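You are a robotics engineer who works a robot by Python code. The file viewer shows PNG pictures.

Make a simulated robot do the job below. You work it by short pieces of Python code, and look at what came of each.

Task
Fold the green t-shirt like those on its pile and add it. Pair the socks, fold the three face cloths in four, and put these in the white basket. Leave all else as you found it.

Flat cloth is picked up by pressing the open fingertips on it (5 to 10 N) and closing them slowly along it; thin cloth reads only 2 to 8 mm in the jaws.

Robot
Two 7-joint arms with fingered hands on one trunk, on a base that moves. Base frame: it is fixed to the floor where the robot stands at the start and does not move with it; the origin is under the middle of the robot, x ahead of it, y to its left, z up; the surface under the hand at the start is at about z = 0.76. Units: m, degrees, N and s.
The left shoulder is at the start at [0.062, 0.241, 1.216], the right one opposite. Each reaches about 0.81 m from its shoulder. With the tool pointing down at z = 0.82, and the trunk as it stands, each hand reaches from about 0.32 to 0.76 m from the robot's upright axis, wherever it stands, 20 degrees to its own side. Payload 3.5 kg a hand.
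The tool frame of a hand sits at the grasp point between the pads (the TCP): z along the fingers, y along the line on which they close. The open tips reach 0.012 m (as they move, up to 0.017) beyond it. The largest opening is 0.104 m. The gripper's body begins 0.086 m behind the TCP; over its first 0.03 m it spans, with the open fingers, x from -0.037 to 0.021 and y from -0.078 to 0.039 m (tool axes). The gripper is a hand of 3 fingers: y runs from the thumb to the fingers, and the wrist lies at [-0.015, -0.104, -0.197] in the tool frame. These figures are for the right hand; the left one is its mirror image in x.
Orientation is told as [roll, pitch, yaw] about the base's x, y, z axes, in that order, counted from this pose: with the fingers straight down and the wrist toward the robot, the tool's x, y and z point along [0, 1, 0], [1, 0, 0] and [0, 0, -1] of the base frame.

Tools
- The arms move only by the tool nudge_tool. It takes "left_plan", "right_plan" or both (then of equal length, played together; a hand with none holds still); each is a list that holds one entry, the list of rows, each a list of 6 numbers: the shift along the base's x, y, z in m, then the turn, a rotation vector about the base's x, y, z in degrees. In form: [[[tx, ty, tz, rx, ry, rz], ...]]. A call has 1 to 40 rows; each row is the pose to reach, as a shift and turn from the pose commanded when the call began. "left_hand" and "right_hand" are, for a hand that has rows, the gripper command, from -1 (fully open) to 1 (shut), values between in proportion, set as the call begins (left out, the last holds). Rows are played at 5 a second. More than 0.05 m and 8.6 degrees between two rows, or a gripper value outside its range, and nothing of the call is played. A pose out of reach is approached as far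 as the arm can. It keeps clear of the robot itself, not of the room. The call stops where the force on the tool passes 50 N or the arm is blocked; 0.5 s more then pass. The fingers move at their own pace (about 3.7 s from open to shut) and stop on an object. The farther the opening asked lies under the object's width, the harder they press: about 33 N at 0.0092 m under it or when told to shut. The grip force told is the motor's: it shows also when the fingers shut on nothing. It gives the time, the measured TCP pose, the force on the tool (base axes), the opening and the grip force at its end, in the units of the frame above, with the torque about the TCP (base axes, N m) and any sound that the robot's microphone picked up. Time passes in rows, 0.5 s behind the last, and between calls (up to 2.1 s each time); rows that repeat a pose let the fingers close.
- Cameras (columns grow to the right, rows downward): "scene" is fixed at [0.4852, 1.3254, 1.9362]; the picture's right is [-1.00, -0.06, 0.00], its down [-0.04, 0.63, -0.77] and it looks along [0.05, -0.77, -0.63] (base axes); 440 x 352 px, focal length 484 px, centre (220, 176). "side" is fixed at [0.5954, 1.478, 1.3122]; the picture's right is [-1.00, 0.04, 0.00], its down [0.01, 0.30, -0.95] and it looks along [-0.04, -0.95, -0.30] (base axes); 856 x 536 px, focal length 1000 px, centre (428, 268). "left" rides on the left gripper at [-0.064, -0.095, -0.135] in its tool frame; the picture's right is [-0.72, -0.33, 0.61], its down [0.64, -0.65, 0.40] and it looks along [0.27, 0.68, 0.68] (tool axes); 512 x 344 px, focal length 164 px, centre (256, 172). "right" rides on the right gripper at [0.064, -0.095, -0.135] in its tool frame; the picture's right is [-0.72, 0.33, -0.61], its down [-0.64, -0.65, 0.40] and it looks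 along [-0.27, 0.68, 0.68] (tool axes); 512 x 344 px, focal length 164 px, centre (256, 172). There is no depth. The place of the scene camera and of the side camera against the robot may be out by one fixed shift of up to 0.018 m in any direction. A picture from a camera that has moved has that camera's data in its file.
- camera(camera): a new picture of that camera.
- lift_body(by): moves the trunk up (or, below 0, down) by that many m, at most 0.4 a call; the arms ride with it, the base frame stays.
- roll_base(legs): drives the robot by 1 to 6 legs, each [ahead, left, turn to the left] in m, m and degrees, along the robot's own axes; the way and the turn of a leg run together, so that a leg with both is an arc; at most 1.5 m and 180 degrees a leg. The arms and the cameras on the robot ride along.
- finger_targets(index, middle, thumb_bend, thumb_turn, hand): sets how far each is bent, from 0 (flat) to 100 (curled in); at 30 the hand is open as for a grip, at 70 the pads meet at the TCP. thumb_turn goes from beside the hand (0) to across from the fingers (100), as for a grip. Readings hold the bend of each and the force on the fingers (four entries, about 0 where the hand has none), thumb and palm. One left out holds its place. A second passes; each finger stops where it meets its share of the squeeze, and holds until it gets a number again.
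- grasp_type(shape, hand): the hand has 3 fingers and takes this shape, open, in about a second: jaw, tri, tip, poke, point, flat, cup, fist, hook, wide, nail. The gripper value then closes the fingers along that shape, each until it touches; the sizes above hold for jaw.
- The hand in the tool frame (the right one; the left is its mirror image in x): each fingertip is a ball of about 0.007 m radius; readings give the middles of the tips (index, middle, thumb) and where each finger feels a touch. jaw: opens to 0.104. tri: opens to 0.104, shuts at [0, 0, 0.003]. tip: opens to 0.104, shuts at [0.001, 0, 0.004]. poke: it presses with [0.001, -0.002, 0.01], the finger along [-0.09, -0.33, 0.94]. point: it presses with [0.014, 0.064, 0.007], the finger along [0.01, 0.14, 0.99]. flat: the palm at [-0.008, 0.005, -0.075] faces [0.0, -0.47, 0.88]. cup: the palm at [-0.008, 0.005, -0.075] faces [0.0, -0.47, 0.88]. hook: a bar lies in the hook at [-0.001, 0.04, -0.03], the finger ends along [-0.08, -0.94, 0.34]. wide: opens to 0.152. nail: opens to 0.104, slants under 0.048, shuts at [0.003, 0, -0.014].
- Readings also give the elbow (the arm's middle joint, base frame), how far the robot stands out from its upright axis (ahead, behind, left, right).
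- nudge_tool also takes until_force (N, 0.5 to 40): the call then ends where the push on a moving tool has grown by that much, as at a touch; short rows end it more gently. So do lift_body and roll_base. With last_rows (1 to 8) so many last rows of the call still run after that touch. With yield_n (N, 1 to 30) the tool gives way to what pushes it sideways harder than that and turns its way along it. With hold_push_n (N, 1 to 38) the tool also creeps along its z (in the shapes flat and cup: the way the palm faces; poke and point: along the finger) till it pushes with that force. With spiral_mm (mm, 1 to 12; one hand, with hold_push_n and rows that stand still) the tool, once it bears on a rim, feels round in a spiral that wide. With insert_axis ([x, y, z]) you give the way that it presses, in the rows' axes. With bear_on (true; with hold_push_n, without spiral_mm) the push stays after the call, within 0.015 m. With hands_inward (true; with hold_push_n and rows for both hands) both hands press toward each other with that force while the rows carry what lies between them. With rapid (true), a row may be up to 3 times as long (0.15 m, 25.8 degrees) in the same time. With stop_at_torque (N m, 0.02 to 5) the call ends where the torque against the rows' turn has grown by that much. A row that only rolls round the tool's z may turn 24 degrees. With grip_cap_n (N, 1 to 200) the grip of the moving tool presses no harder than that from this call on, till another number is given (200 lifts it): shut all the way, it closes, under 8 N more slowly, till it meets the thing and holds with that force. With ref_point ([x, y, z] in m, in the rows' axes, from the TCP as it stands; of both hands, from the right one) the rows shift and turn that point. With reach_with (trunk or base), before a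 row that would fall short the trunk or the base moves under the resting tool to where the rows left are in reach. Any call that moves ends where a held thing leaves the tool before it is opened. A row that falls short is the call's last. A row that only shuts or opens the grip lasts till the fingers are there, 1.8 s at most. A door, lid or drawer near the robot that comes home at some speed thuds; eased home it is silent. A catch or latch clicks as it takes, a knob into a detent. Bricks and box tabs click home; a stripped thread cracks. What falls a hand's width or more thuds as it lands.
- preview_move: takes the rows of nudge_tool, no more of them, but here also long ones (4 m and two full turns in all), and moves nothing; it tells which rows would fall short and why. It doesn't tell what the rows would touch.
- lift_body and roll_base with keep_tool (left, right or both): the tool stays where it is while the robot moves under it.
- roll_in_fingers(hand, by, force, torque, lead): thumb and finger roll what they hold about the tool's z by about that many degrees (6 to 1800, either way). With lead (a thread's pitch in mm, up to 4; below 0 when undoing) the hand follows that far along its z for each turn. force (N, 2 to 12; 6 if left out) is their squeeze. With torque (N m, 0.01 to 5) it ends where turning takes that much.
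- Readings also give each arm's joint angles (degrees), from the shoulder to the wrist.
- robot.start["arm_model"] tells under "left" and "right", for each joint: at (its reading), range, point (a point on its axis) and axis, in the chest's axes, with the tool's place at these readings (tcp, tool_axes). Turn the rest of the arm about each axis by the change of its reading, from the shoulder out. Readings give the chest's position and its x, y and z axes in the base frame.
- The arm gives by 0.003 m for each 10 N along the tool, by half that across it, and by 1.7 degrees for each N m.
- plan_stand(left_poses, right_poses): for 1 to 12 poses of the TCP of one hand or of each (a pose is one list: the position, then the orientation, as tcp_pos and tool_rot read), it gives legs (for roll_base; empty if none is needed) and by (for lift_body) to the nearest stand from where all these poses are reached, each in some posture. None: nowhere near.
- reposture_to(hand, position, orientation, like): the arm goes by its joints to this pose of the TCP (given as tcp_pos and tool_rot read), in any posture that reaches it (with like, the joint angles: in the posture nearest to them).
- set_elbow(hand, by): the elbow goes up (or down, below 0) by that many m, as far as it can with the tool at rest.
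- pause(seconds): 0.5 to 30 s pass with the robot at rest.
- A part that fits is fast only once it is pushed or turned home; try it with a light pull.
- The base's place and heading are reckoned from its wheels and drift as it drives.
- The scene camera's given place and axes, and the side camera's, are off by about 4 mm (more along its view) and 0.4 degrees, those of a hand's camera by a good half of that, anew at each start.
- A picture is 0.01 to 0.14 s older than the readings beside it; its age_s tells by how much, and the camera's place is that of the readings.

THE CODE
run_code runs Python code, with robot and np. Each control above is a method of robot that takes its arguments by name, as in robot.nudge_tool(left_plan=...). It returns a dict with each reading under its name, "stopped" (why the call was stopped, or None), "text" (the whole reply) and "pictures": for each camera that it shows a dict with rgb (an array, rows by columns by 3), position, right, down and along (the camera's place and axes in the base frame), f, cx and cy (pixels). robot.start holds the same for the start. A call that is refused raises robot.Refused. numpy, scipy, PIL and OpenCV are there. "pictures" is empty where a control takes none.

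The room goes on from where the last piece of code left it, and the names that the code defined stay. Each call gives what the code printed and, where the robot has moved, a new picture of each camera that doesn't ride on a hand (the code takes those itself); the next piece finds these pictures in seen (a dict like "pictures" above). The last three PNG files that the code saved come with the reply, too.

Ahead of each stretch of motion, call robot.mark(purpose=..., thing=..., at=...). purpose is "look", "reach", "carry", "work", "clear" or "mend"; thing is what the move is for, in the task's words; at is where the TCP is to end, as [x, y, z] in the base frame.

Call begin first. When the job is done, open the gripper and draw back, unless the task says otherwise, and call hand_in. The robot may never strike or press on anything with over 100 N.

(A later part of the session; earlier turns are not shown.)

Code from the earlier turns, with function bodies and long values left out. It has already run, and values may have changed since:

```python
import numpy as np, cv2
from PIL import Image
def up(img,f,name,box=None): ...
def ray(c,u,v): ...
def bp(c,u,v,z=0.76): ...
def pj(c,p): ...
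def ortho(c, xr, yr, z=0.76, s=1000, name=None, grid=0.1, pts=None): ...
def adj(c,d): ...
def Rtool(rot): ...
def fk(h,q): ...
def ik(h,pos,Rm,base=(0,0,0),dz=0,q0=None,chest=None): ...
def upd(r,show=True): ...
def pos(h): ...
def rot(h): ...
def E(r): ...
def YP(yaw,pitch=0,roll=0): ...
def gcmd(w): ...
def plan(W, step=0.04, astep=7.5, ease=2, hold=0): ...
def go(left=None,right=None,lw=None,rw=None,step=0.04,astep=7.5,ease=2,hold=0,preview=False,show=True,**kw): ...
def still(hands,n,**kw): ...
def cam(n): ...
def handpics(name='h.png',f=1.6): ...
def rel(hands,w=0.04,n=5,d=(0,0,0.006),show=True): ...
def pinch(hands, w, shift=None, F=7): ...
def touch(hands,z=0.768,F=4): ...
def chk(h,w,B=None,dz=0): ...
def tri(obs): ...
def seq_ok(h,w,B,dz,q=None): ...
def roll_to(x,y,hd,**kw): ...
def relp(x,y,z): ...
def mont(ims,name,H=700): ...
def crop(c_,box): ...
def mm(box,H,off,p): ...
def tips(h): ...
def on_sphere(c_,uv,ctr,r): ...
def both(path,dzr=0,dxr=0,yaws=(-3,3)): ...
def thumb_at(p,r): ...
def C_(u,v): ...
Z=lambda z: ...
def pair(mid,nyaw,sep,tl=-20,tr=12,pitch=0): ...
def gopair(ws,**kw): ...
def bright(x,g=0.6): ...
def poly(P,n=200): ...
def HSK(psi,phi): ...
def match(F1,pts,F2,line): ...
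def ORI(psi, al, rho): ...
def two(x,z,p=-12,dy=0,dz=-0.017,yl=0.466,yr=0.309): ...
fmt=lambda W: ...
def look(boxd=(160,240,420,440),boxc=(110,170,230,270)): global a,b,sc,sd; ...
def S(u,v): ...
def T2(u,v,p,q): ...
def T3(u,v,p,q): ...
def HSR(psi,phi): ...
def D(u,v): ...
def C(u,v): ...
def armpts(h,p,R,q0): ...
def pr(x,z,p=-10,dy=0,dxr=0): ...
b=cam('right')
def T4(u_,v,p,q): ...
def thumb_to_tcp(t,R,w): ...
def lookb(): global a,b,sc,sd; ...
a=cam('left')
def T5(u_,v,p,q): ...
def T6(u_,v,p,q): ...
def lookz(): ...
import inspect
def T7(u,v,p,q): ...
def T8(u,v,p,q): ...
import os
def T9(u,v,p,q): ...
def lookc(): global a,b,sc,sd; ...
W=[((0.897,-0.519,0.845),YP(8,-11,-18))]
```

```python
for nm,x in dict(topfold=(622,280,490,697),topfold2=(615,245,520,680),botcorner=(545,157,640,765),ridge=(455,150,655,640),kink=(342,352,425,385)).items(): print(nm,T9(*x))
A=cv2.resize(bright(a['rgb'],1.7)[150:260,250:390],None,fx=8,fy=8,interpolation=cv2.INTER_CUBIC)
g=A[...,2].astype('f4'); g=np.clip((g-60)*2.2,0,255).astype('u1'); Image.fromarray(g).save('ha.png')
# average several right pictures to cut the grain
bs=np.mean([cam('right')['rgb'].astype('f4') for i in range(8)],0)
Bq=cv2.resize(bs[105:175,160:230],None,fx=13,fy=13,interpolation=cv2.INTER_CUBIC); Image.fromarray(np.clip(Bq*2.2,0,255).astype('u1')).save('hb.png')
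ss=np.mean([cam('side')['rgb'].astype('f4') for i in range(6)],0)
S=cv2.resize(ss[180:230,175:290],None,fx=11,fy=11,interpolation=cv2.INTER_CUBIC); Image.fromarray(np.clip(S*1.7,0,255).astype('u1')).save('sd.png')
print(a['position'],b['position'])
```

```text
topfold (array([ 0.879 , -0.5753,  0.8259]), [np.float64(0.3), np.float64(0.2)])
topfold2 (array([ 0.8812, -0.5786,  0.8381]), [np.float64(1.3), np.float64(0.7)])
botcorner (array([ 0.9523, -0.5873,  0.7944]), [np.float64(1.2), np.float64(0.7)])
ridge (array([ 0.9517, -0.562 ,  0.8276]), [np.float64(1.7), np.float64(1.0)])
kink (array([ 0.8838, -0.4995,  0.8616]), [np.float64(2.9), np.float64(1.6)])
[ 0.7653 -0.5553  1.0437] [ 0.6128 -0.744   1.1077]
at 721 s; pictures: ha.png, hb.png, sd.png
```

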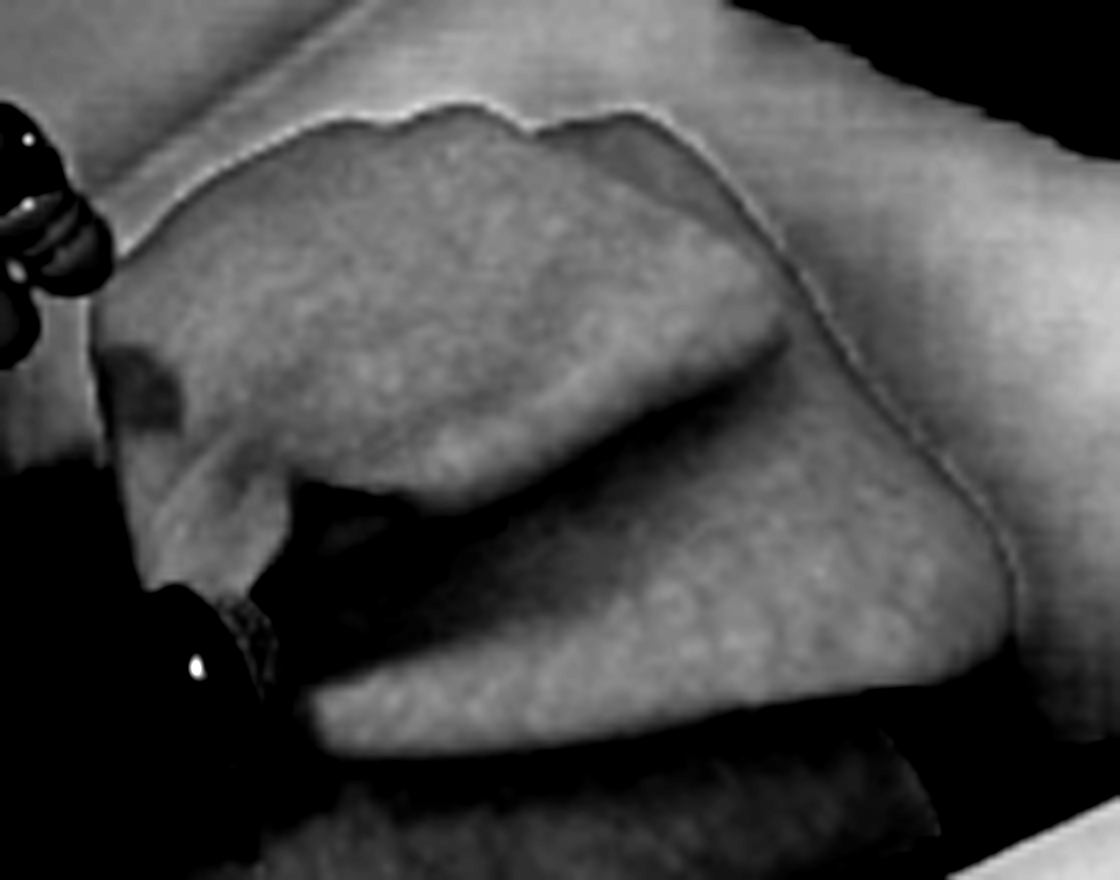

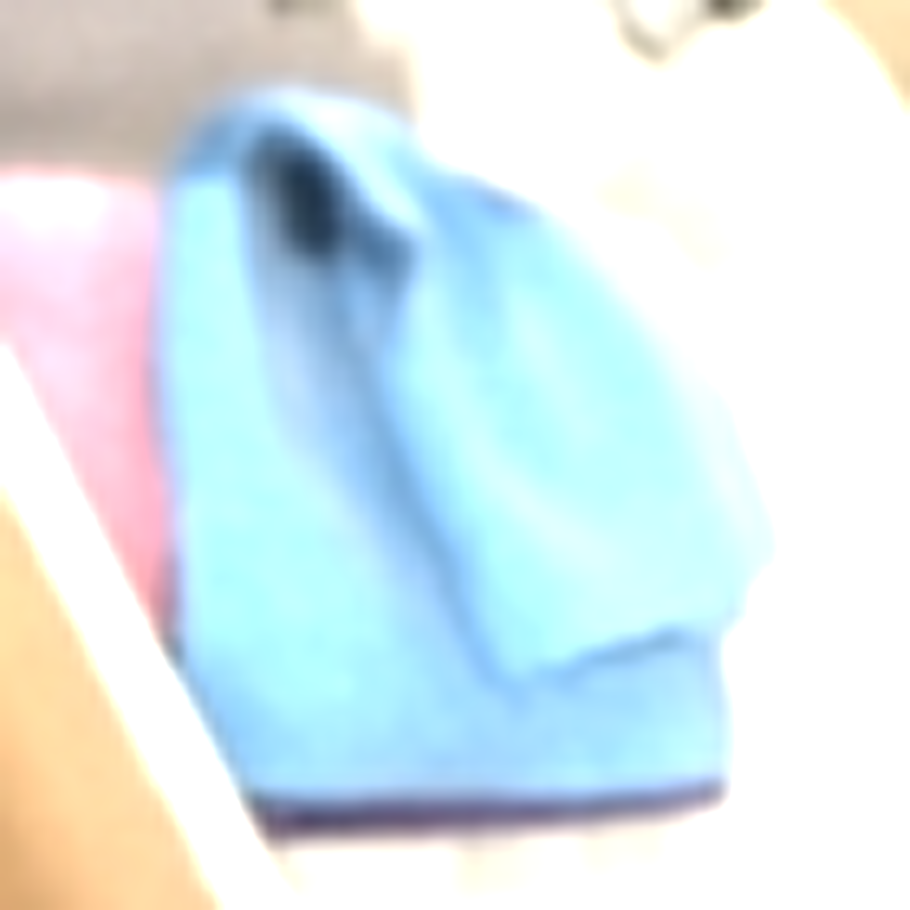

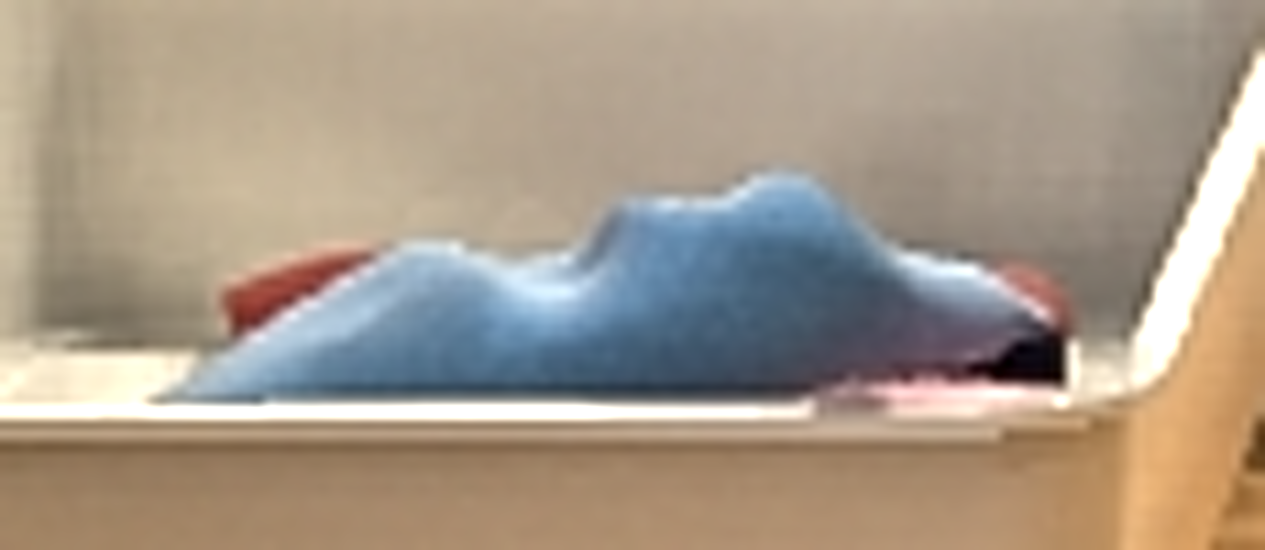

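```python
Rm=YP(6,-8); G=thumb_to_tcp((0.866,-0.554,0.829),Rm,0.034); print(G)
robot.mark(purpose='mend',thing='blue face cloth',at=list(np.round(G,3)))
r=go(left=[(G+[-0.002,0.006,0.04],Rm),(G,Rm)],lw=0.034,step=0.014,astep=3,ease=2)
print(tips('left'))
lookc()
```

```text
[ 0.89020585 -0.55145586  0.83545013]
t 723.7 stopped: None base [0.2123, -0.5528, -0.0]
  left [0.8902, -0.5511, 0.8353] [0.2, -7.7, 5.8] F [0.6, 0.2, 0.5] w 0.0339 g 0.2 el [0.582, -0.333, 1.022]
  right [0.7494, -0.7398, 0.9946] [-0.2, -11.7, 30.0] F [-1.1, -1.2, 0.1] w 0.0301 g 0.0 el [0.481, -1.01, 1.024]
   ["left joints allow a turn about the tool's z of: [80.0, -40.0]"]
[[ 0.91534856 -0.55466177  0.83427356]
 [ 0.91242798 -0.53757162  0.83478061]
 [ 0.865556   -0.55318961  0.82862791]]
at 724 s; pictures: scene, side, sd.png, ha.png, hb.png
```

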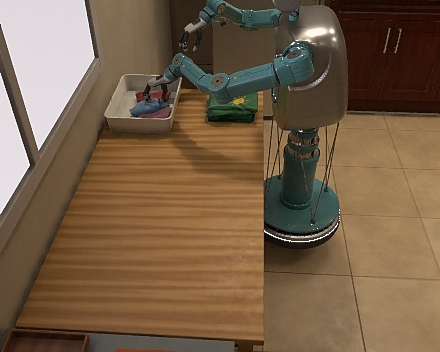

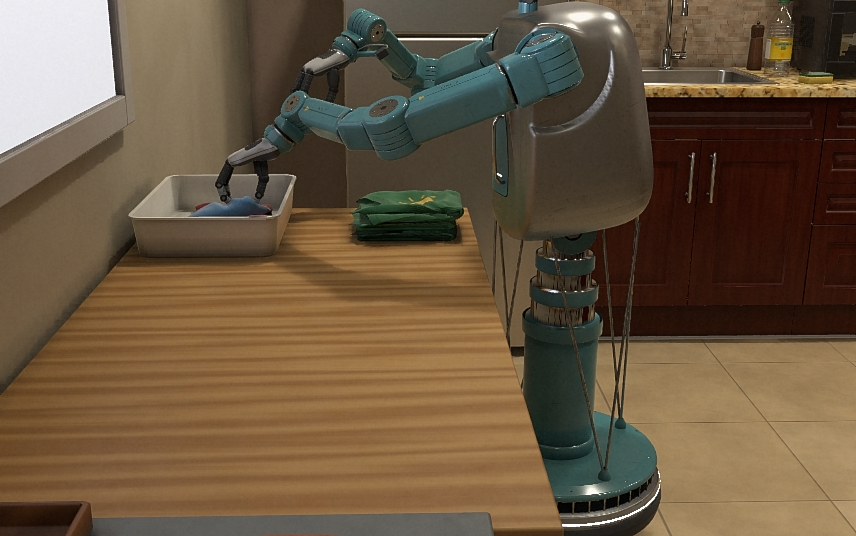

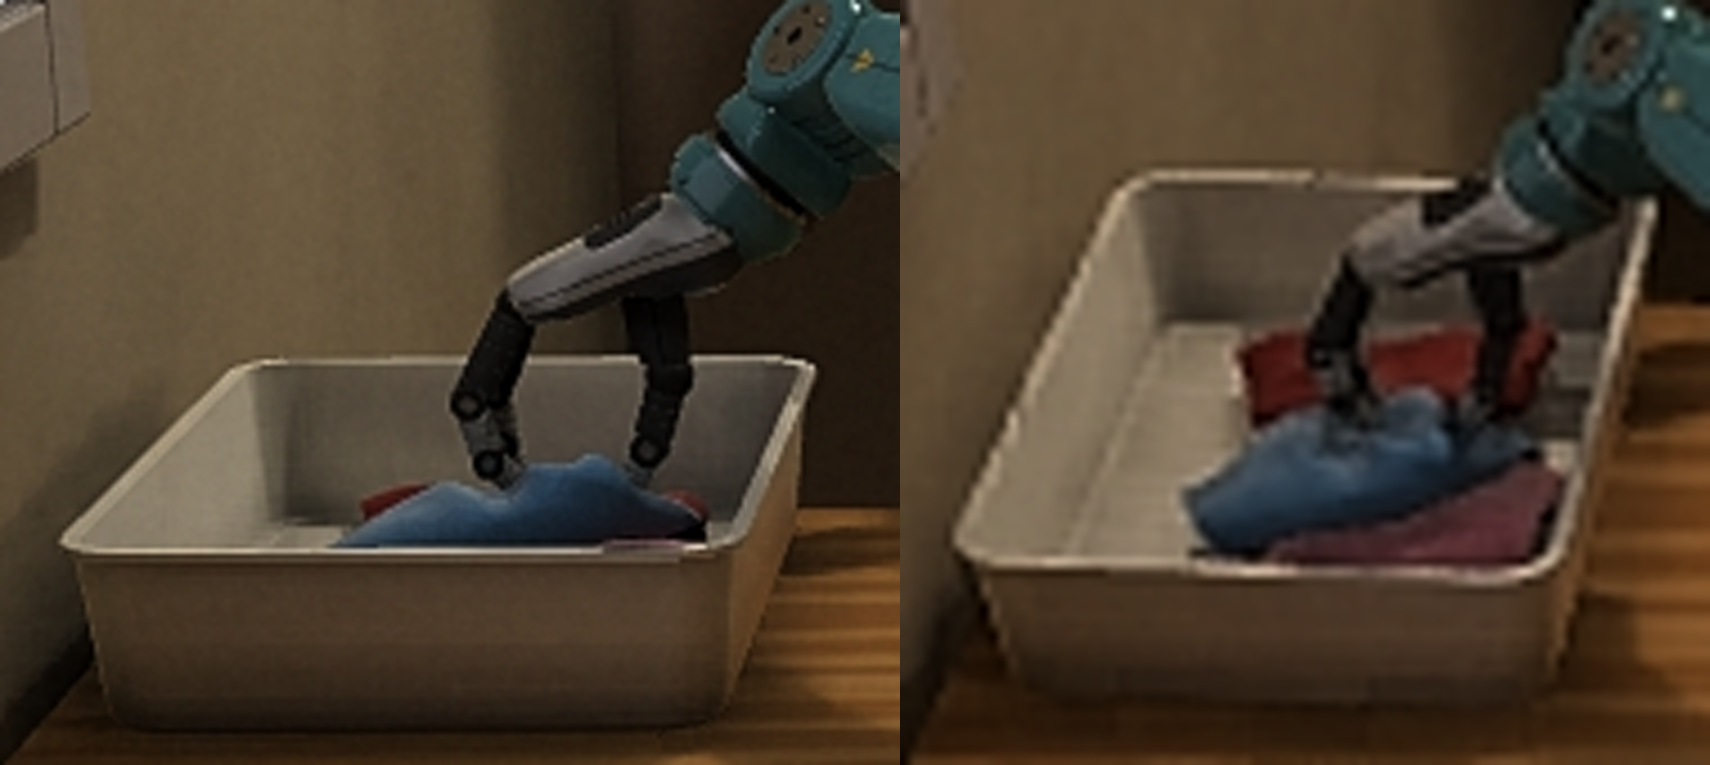

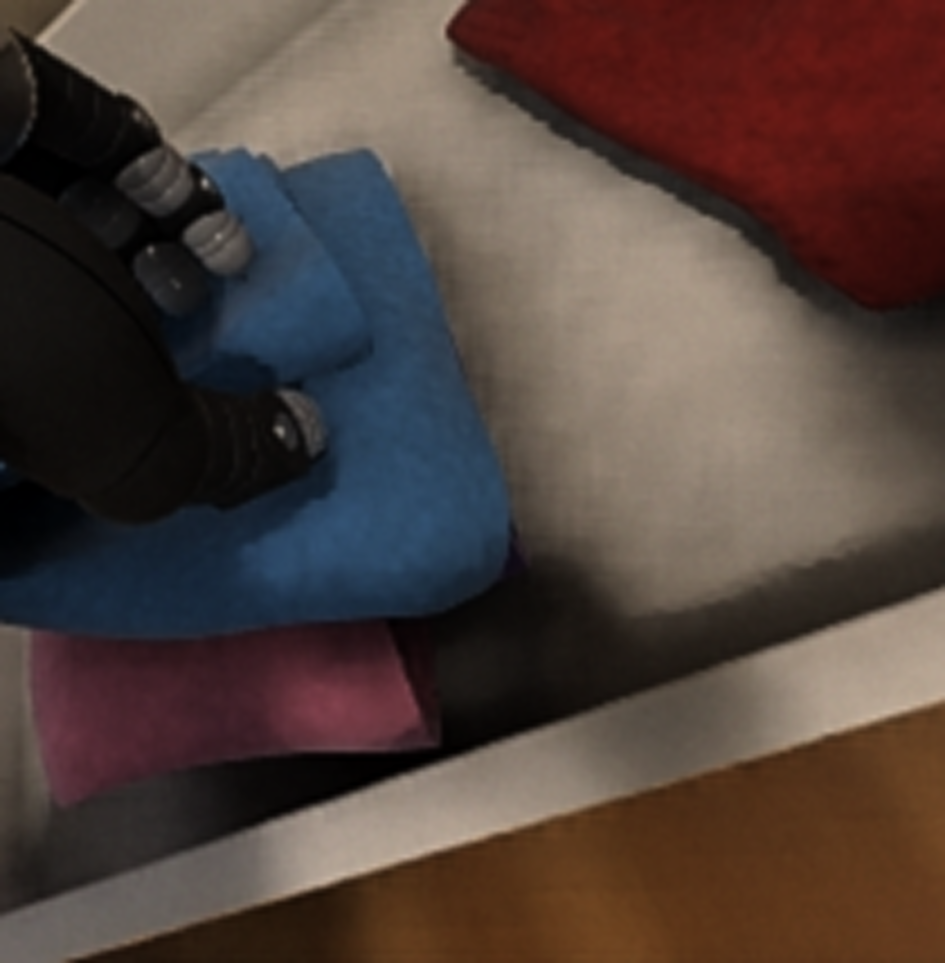

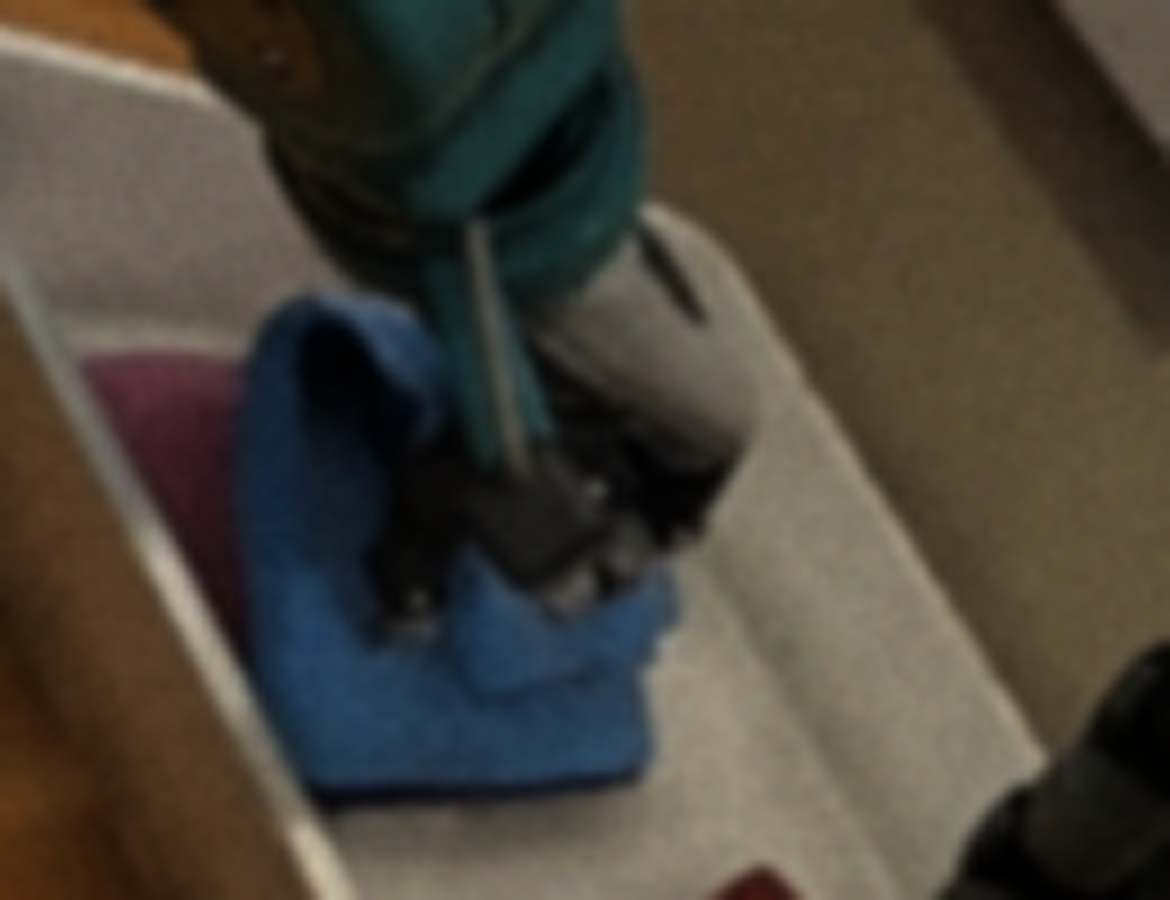

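```python
p=pos('left').copy()
r=go(left=[(G+[-0.011,-0.001,-0.002],Rm)],lw=0.0,step=0.002,ease=0,hold=3)
print(tips('left'))
r=go(left=[(G+[-0.016,-0.001,0.014],Rm)],step=0.005,ease=1)
lookc()
```

```text
t 725.9 stopped: None base [0.2123, -0.5528, -0.0]
  left [0.8794, -0.5526, 0.8335] [0.1, -8.2, 5.8] F [1.7, -0.6, 0.8] w 0.0 g 32.7 el [0.58, -0.326, 1.016]
  right [0.7495, -0.7398, 0.9945] [-0.2, -11.7, 30.0] F [-1.2, -1.1, 0.3] w 0.0301 g 0.1 el [0.481, -1.01, 1.024]
   ["left joints allow a turn about the tool's z of: [90.0, -40.0]"]
[[ 0.88391338 -0.55876813  0.82980222]
 [ 0.88248274 -0.54162111  0.82765443]
 [ 0.87109233 -0.55303444  0.82805998]]
t 727.3 stopped: None base [0.2123, -0.5528, -0.0]
  left [0.8741, -0.5528, 0.8494] [-0.3, -8.2, 6.2] F [1.0, -0.6, -0.1] w 0.0 g 33.0 el [0.584, -0.32, 1.024]
  right [0.7495, -0.7398, 0.9946] [-0.2, -11.7, 30.0] F [-1.3, -1.1, 0.3] w 0.0301 g 0.1 el [0.481, -1.01, 1.024]
   ["left joints allow a turn about the tool's z of: [90.0, -40.0]"]
at 727 s; pictures: scene, side, sd.png, ha.png, hb.png
```

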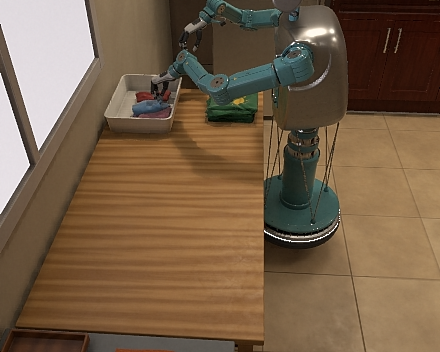

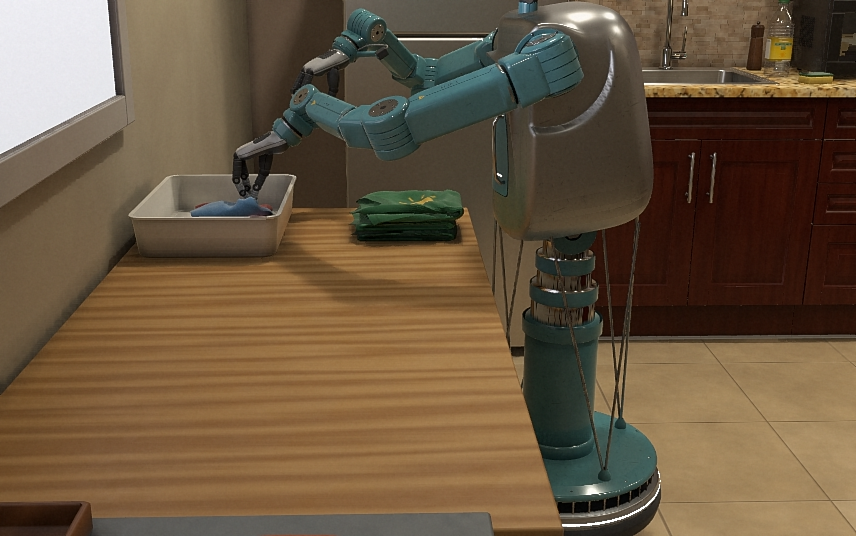

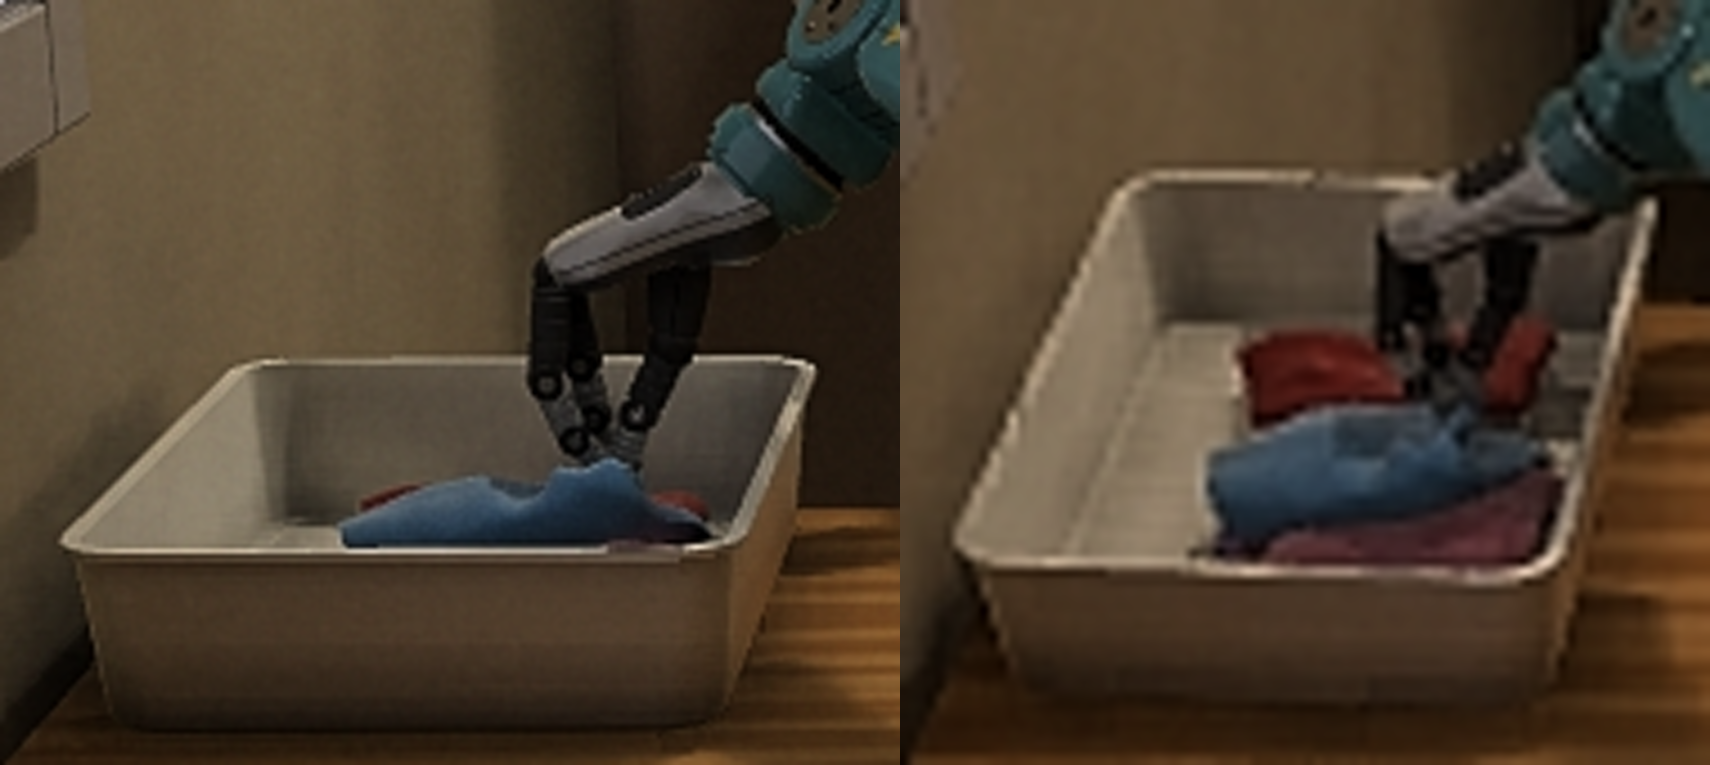

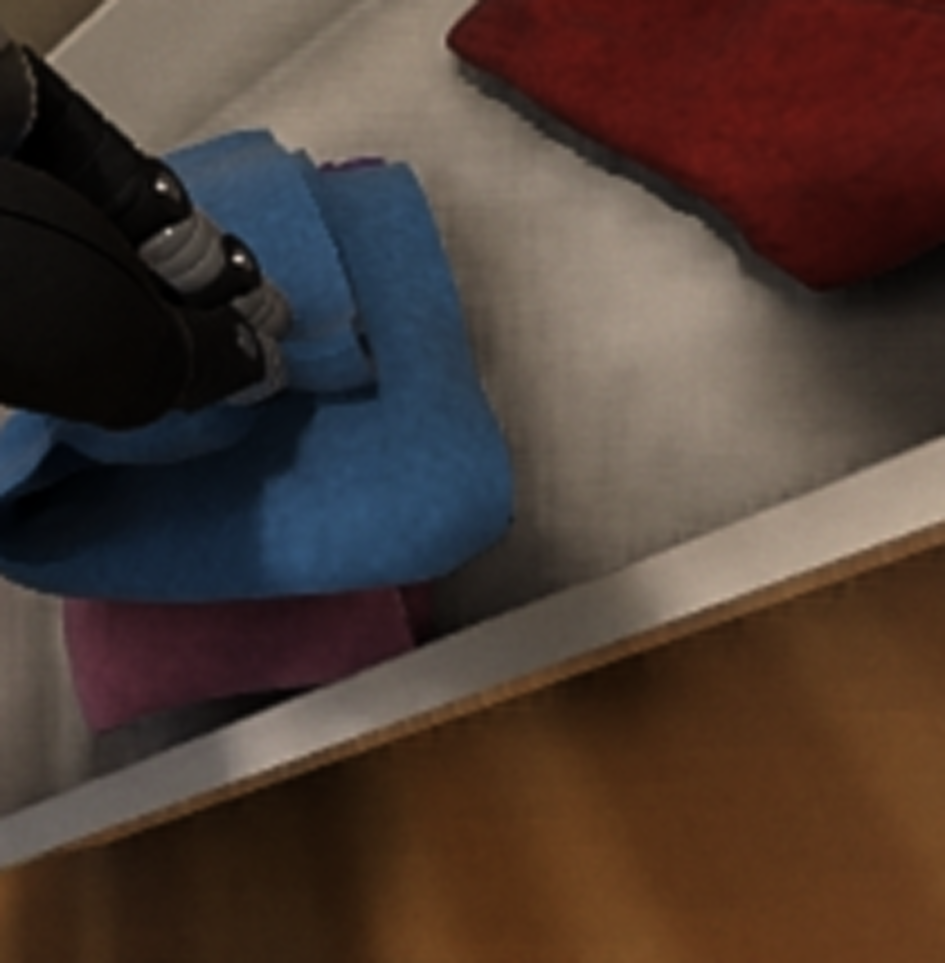

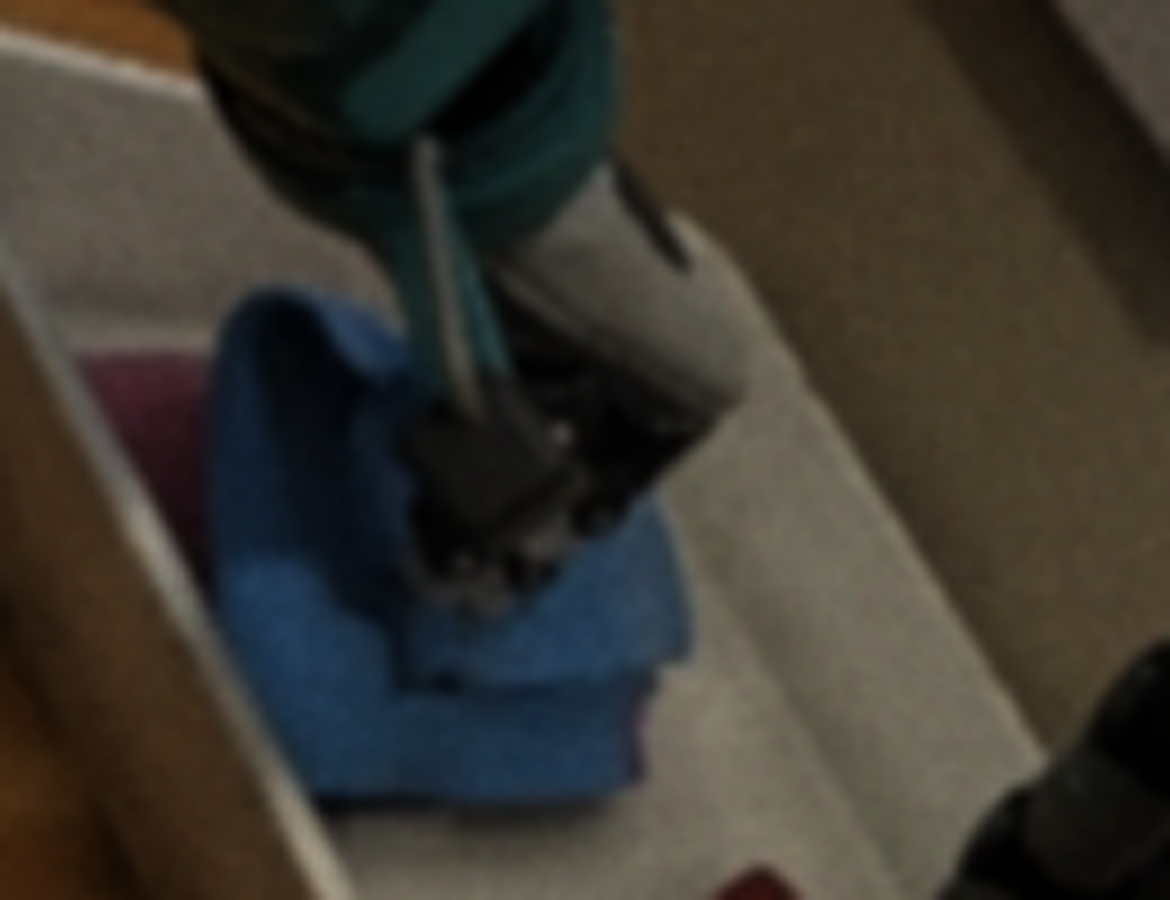

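```python
for nm,x in dict(topfold=(378,393,412,690),topcorner=(268,130,690,652),topcorner2=(305,150,660,672),botcorner=(410,165,628,778)).items(): print(nm,T9(*x))
o1=ortho(a,(0.78,1.04),(-0.64,-0.42),z=0.82,s=3600,grid=0.02,name='o1.png')
o2=ortho(b,(0.78,1.04),(-0.64,-0.42),z=0.82,s=3600,grid=0.02,name='o2.png')
Image.fromarray(bright(np.concatenate([np.array(Image.open('o1.png')),np.array(Image.open('o2.png'))],1),1.8)).save('sd.png')
os.remove('o1.png'); os.remove('o2.png'); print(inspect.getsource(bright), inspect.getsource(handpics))
```

```text
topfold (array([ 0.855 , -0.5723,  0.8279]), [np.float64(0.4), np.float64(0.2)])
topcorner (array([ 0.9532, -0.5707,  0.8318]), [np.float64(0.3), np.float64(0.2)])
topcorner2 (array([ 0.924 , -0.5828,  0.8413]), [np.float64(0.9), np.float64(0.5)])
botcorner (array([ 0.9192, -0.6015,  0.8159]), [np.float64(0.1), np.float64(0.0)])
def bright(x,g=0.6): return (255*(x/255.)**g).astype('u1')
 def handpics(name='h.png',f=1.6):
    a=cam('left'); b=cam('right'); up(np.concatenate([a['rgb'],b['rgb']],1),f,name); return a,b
at 727 s; pictures: sd.png
```

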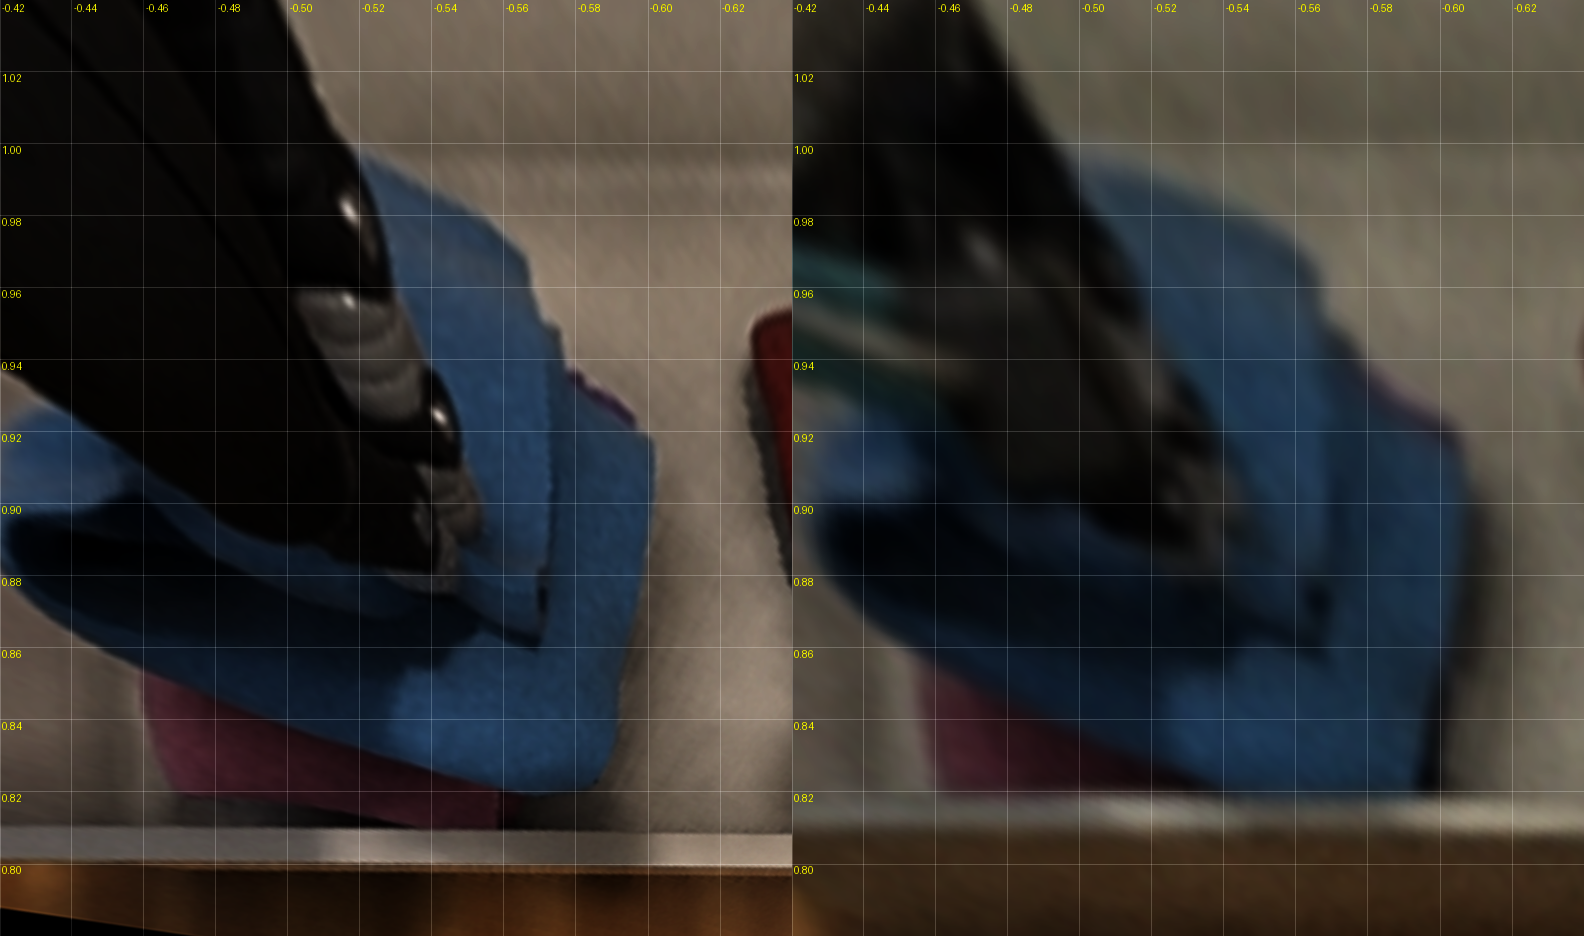

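```python
robot.mark(purpose='mend',thing='blue face cloth',at=[0.868,-0.505,0.895])
r=go(left=[((0.872,-0.54,0.878),YP(6,-10)),((0.868,-0.505,0.895),YP(6,-14))],lw=0.034,step=0.014,astep=3,ease=1)
lookc()
Image.fromarray(cv2.resize(bright(a['rgb'],0.8)[140:270,245:395],None,fx=8,fy=8,interpolation=cv2.INTER_CUBIC)).save('ha.png')
Image.fromarray(cv2.resize(bright(b['rgb'],1.0)[105:175,155:230],None,fx=13,fy=13,interpolation=cv2.INTER_CUBIC)).save('hb.png')
def TA(u,v,p,q): return tri([(a,(245+u/8,140+v/8)),(b,(155+p/13,105+q/13))])
```

```text
t 728.9 stopped: None base [0.2123, -0.5528, -0.0]
  left [0.8675, -0.5045, 0.8947] [0.2, -13.8, 5.9] F [0.6, -0.1, -0.5] w 0.0343 g 0.0 el [0.581, -0.263, 1.028]
  right [0.7494, -0.7397, 0.9945] [-0.2, -11.7, 30.0] F [-1.0, -1.0, 0.2] w 0.0301 g 0.0 el [0.481, -1.01, 1.024]
   ["left joints allow a turn about the tool's z of: [110.0, -70.0]"]
at 729 s; pictures: scene, side, sd.png, ha.png, hb.png
```

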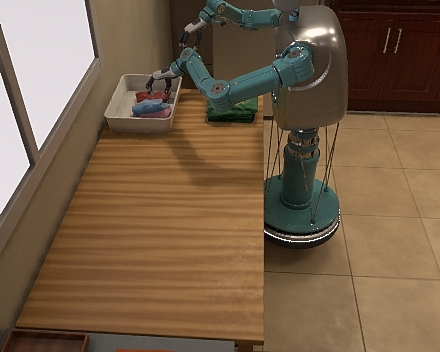

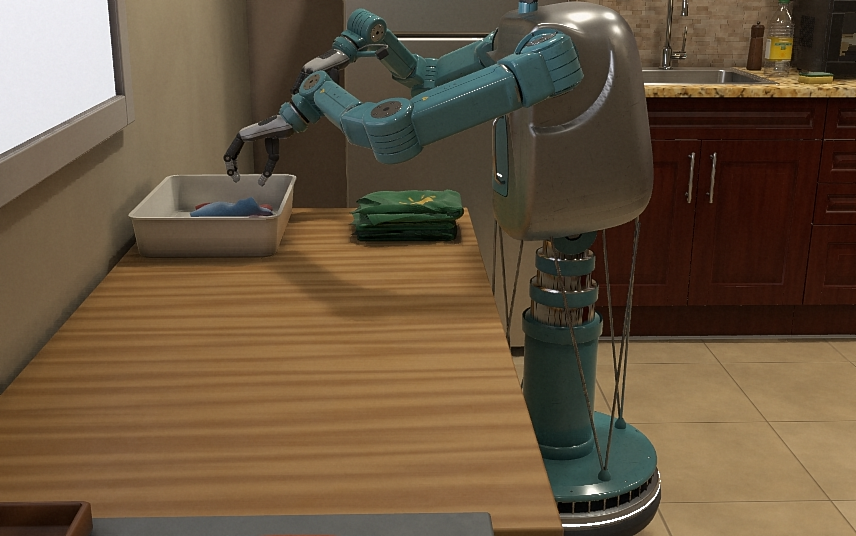

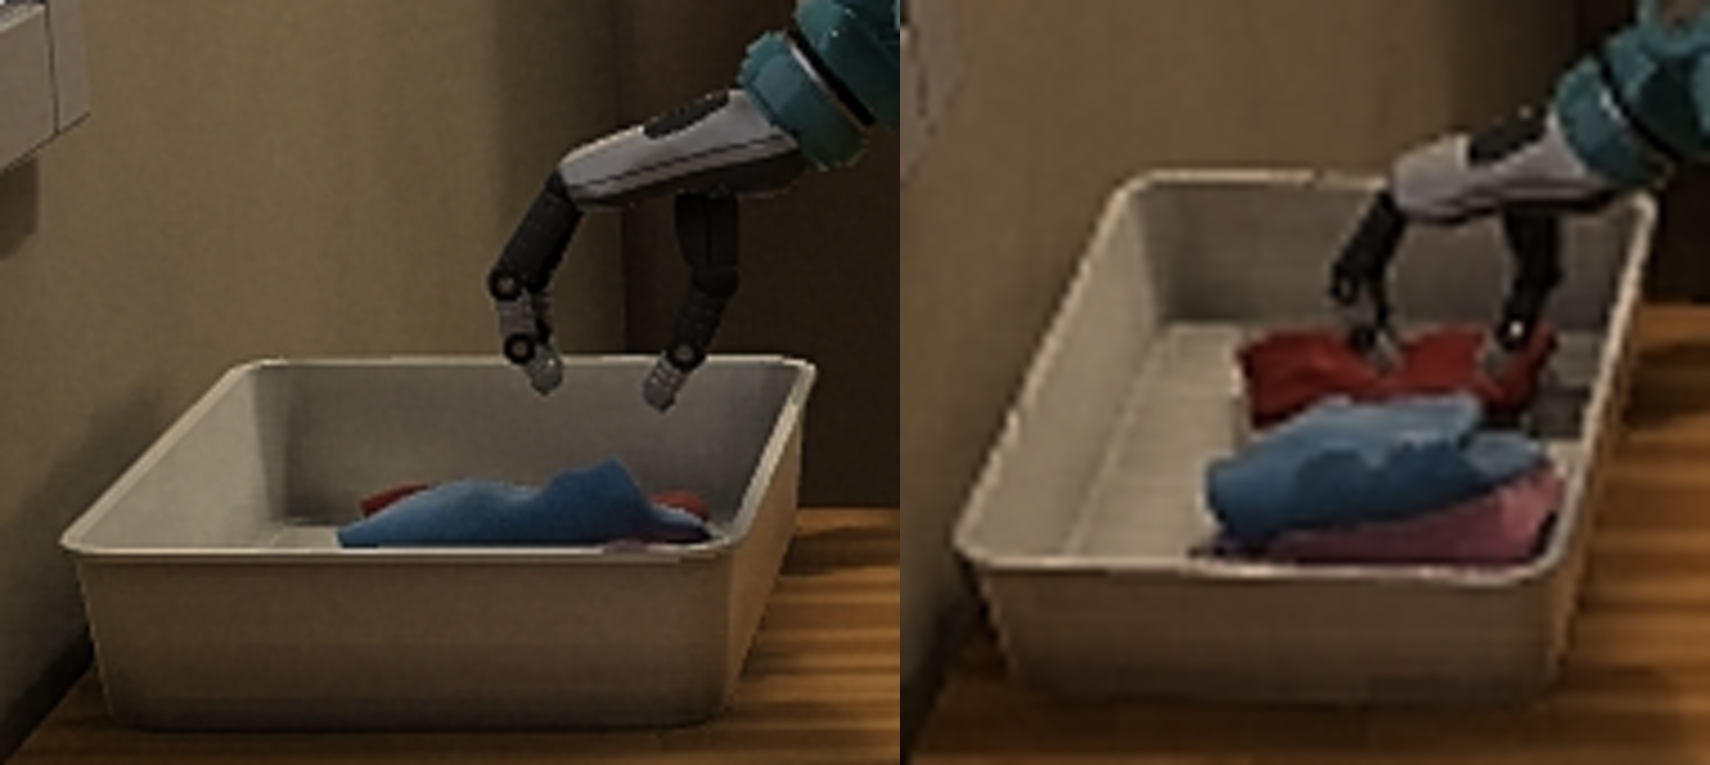

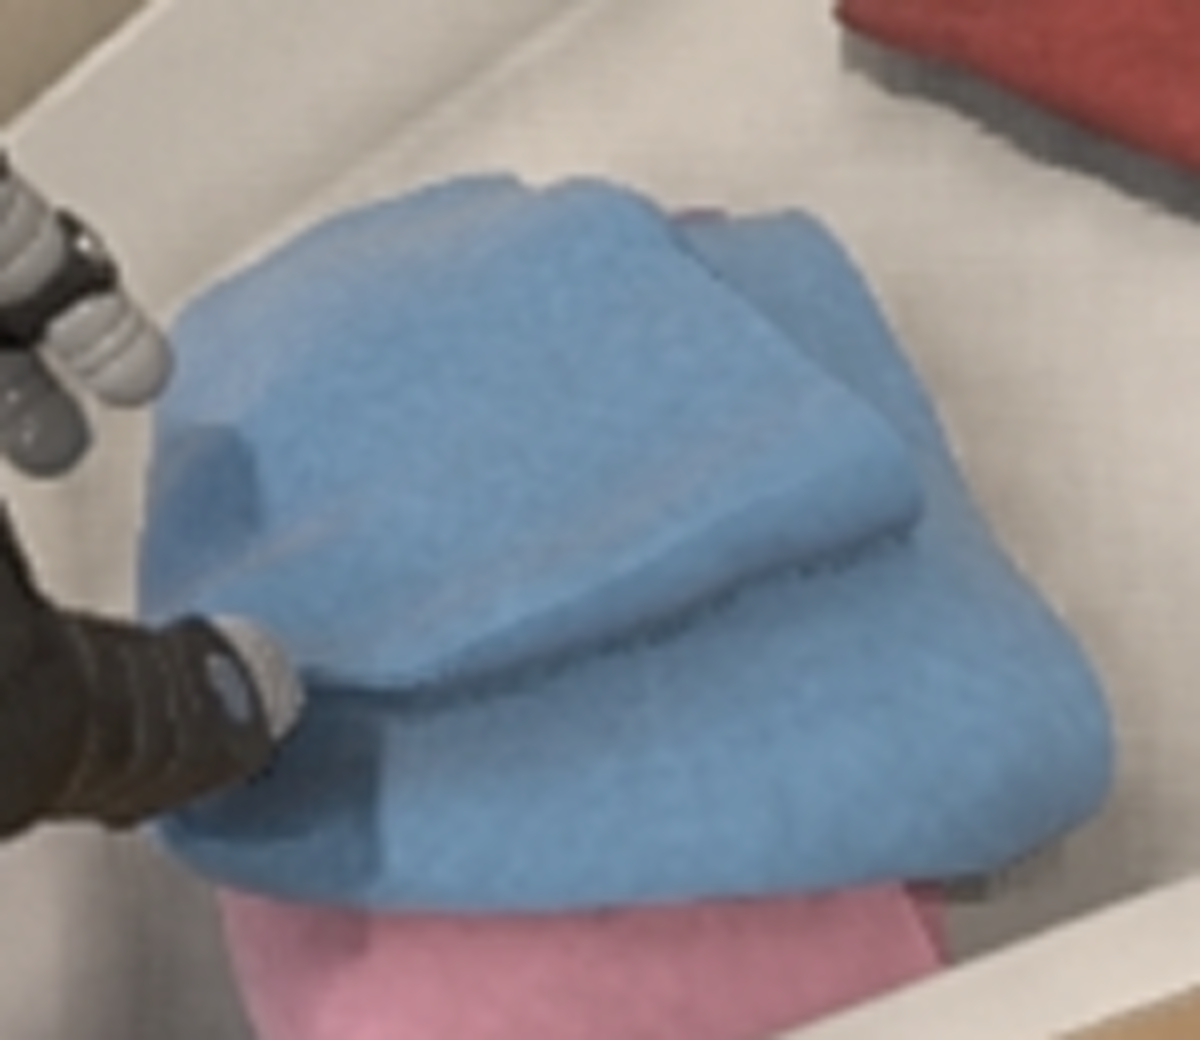

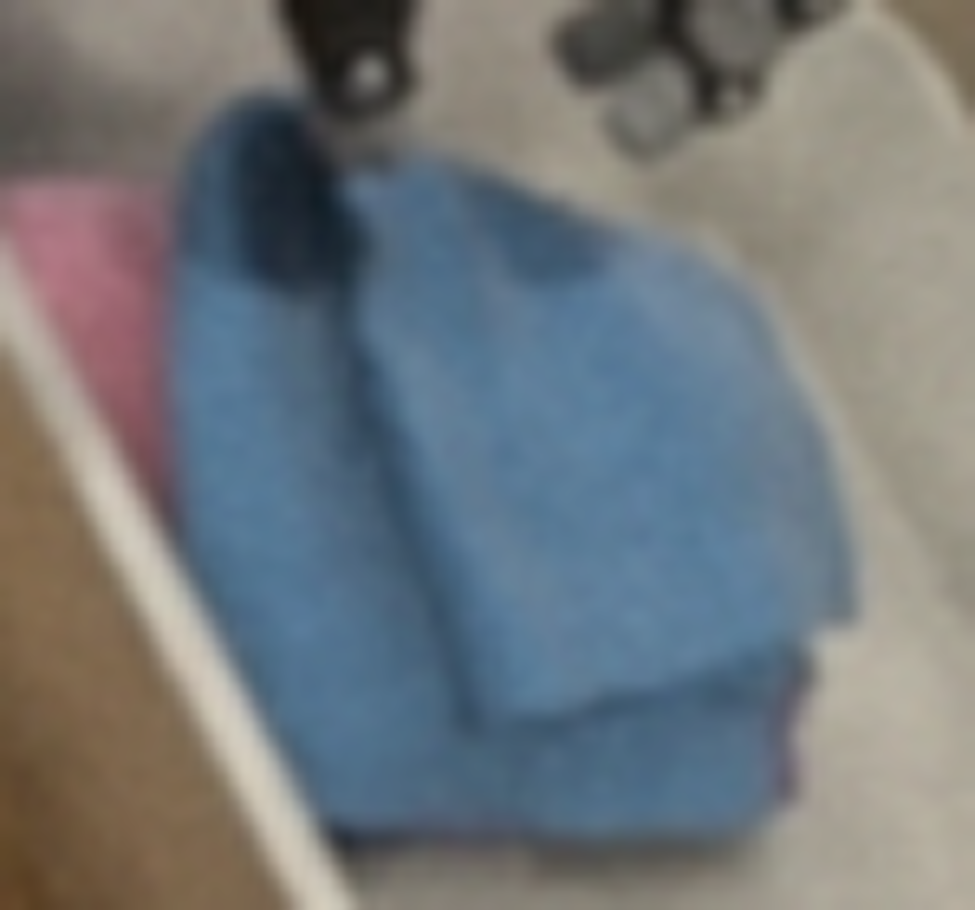

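```python
for nm,x in dict(foldkink=(400,690,360,330),foldend_lo=(915,525,470,720),foldend_hi=(895,440,520,700),topcorner=(512,177,855,615),ridge=(600,180,810,630),botcorner=(800,210,760,820)).items(): print(nm,TA(*x))
# depth of the fold's edge by plane sweep between the two hand pictures
for z in (0.825,0.84):
    o1=ortho(a,(0.80,1.02),(-0.62,-0.42),z=z,s=3600,grid=0.02,name='o1.png'); o2=ortho(b,(0.80,1.02),(-0.62,-0.42),z=z,s=3600,grid=0.02,name='o2.png')
    Image.fromarray(np.concatenate([np.array(Image.open('o1.png')),np.array(Image.open('o2.png'))],1)).save(f'z{int(z*1000)}.png')
os.remove('o1.png'); os.remove('o2.png')
```

```text
foldkink (array([ 0.8585, -0.5095,  0.8447]), [np.float64(1.2), np.float64(0.6)])
foldend_lo (array([ 0.8574, -0.5781,  0.8215]), [np.float64(1.3), np.float64(0.6)])
foldend_hi (array([ 0.8601, -0.5824,  0.8341]), [np.float64(2.6), np.float64(1.2)])
topcorner (array([ 0.9743, -0.5575,  0.8132]), [np.float64(0.3), np.float64(0.1)])
ridge (array([ 0.936 , -0.5725,  0.8328]), [np.float64(0.6), np.float64(0.3)])
botcorner (array([ 0.9353, -0.5957,  0.7966]), [np.float64(1.8), np.float64(1.0)])
at 729 s; pictures: z825.png, z840.png
```

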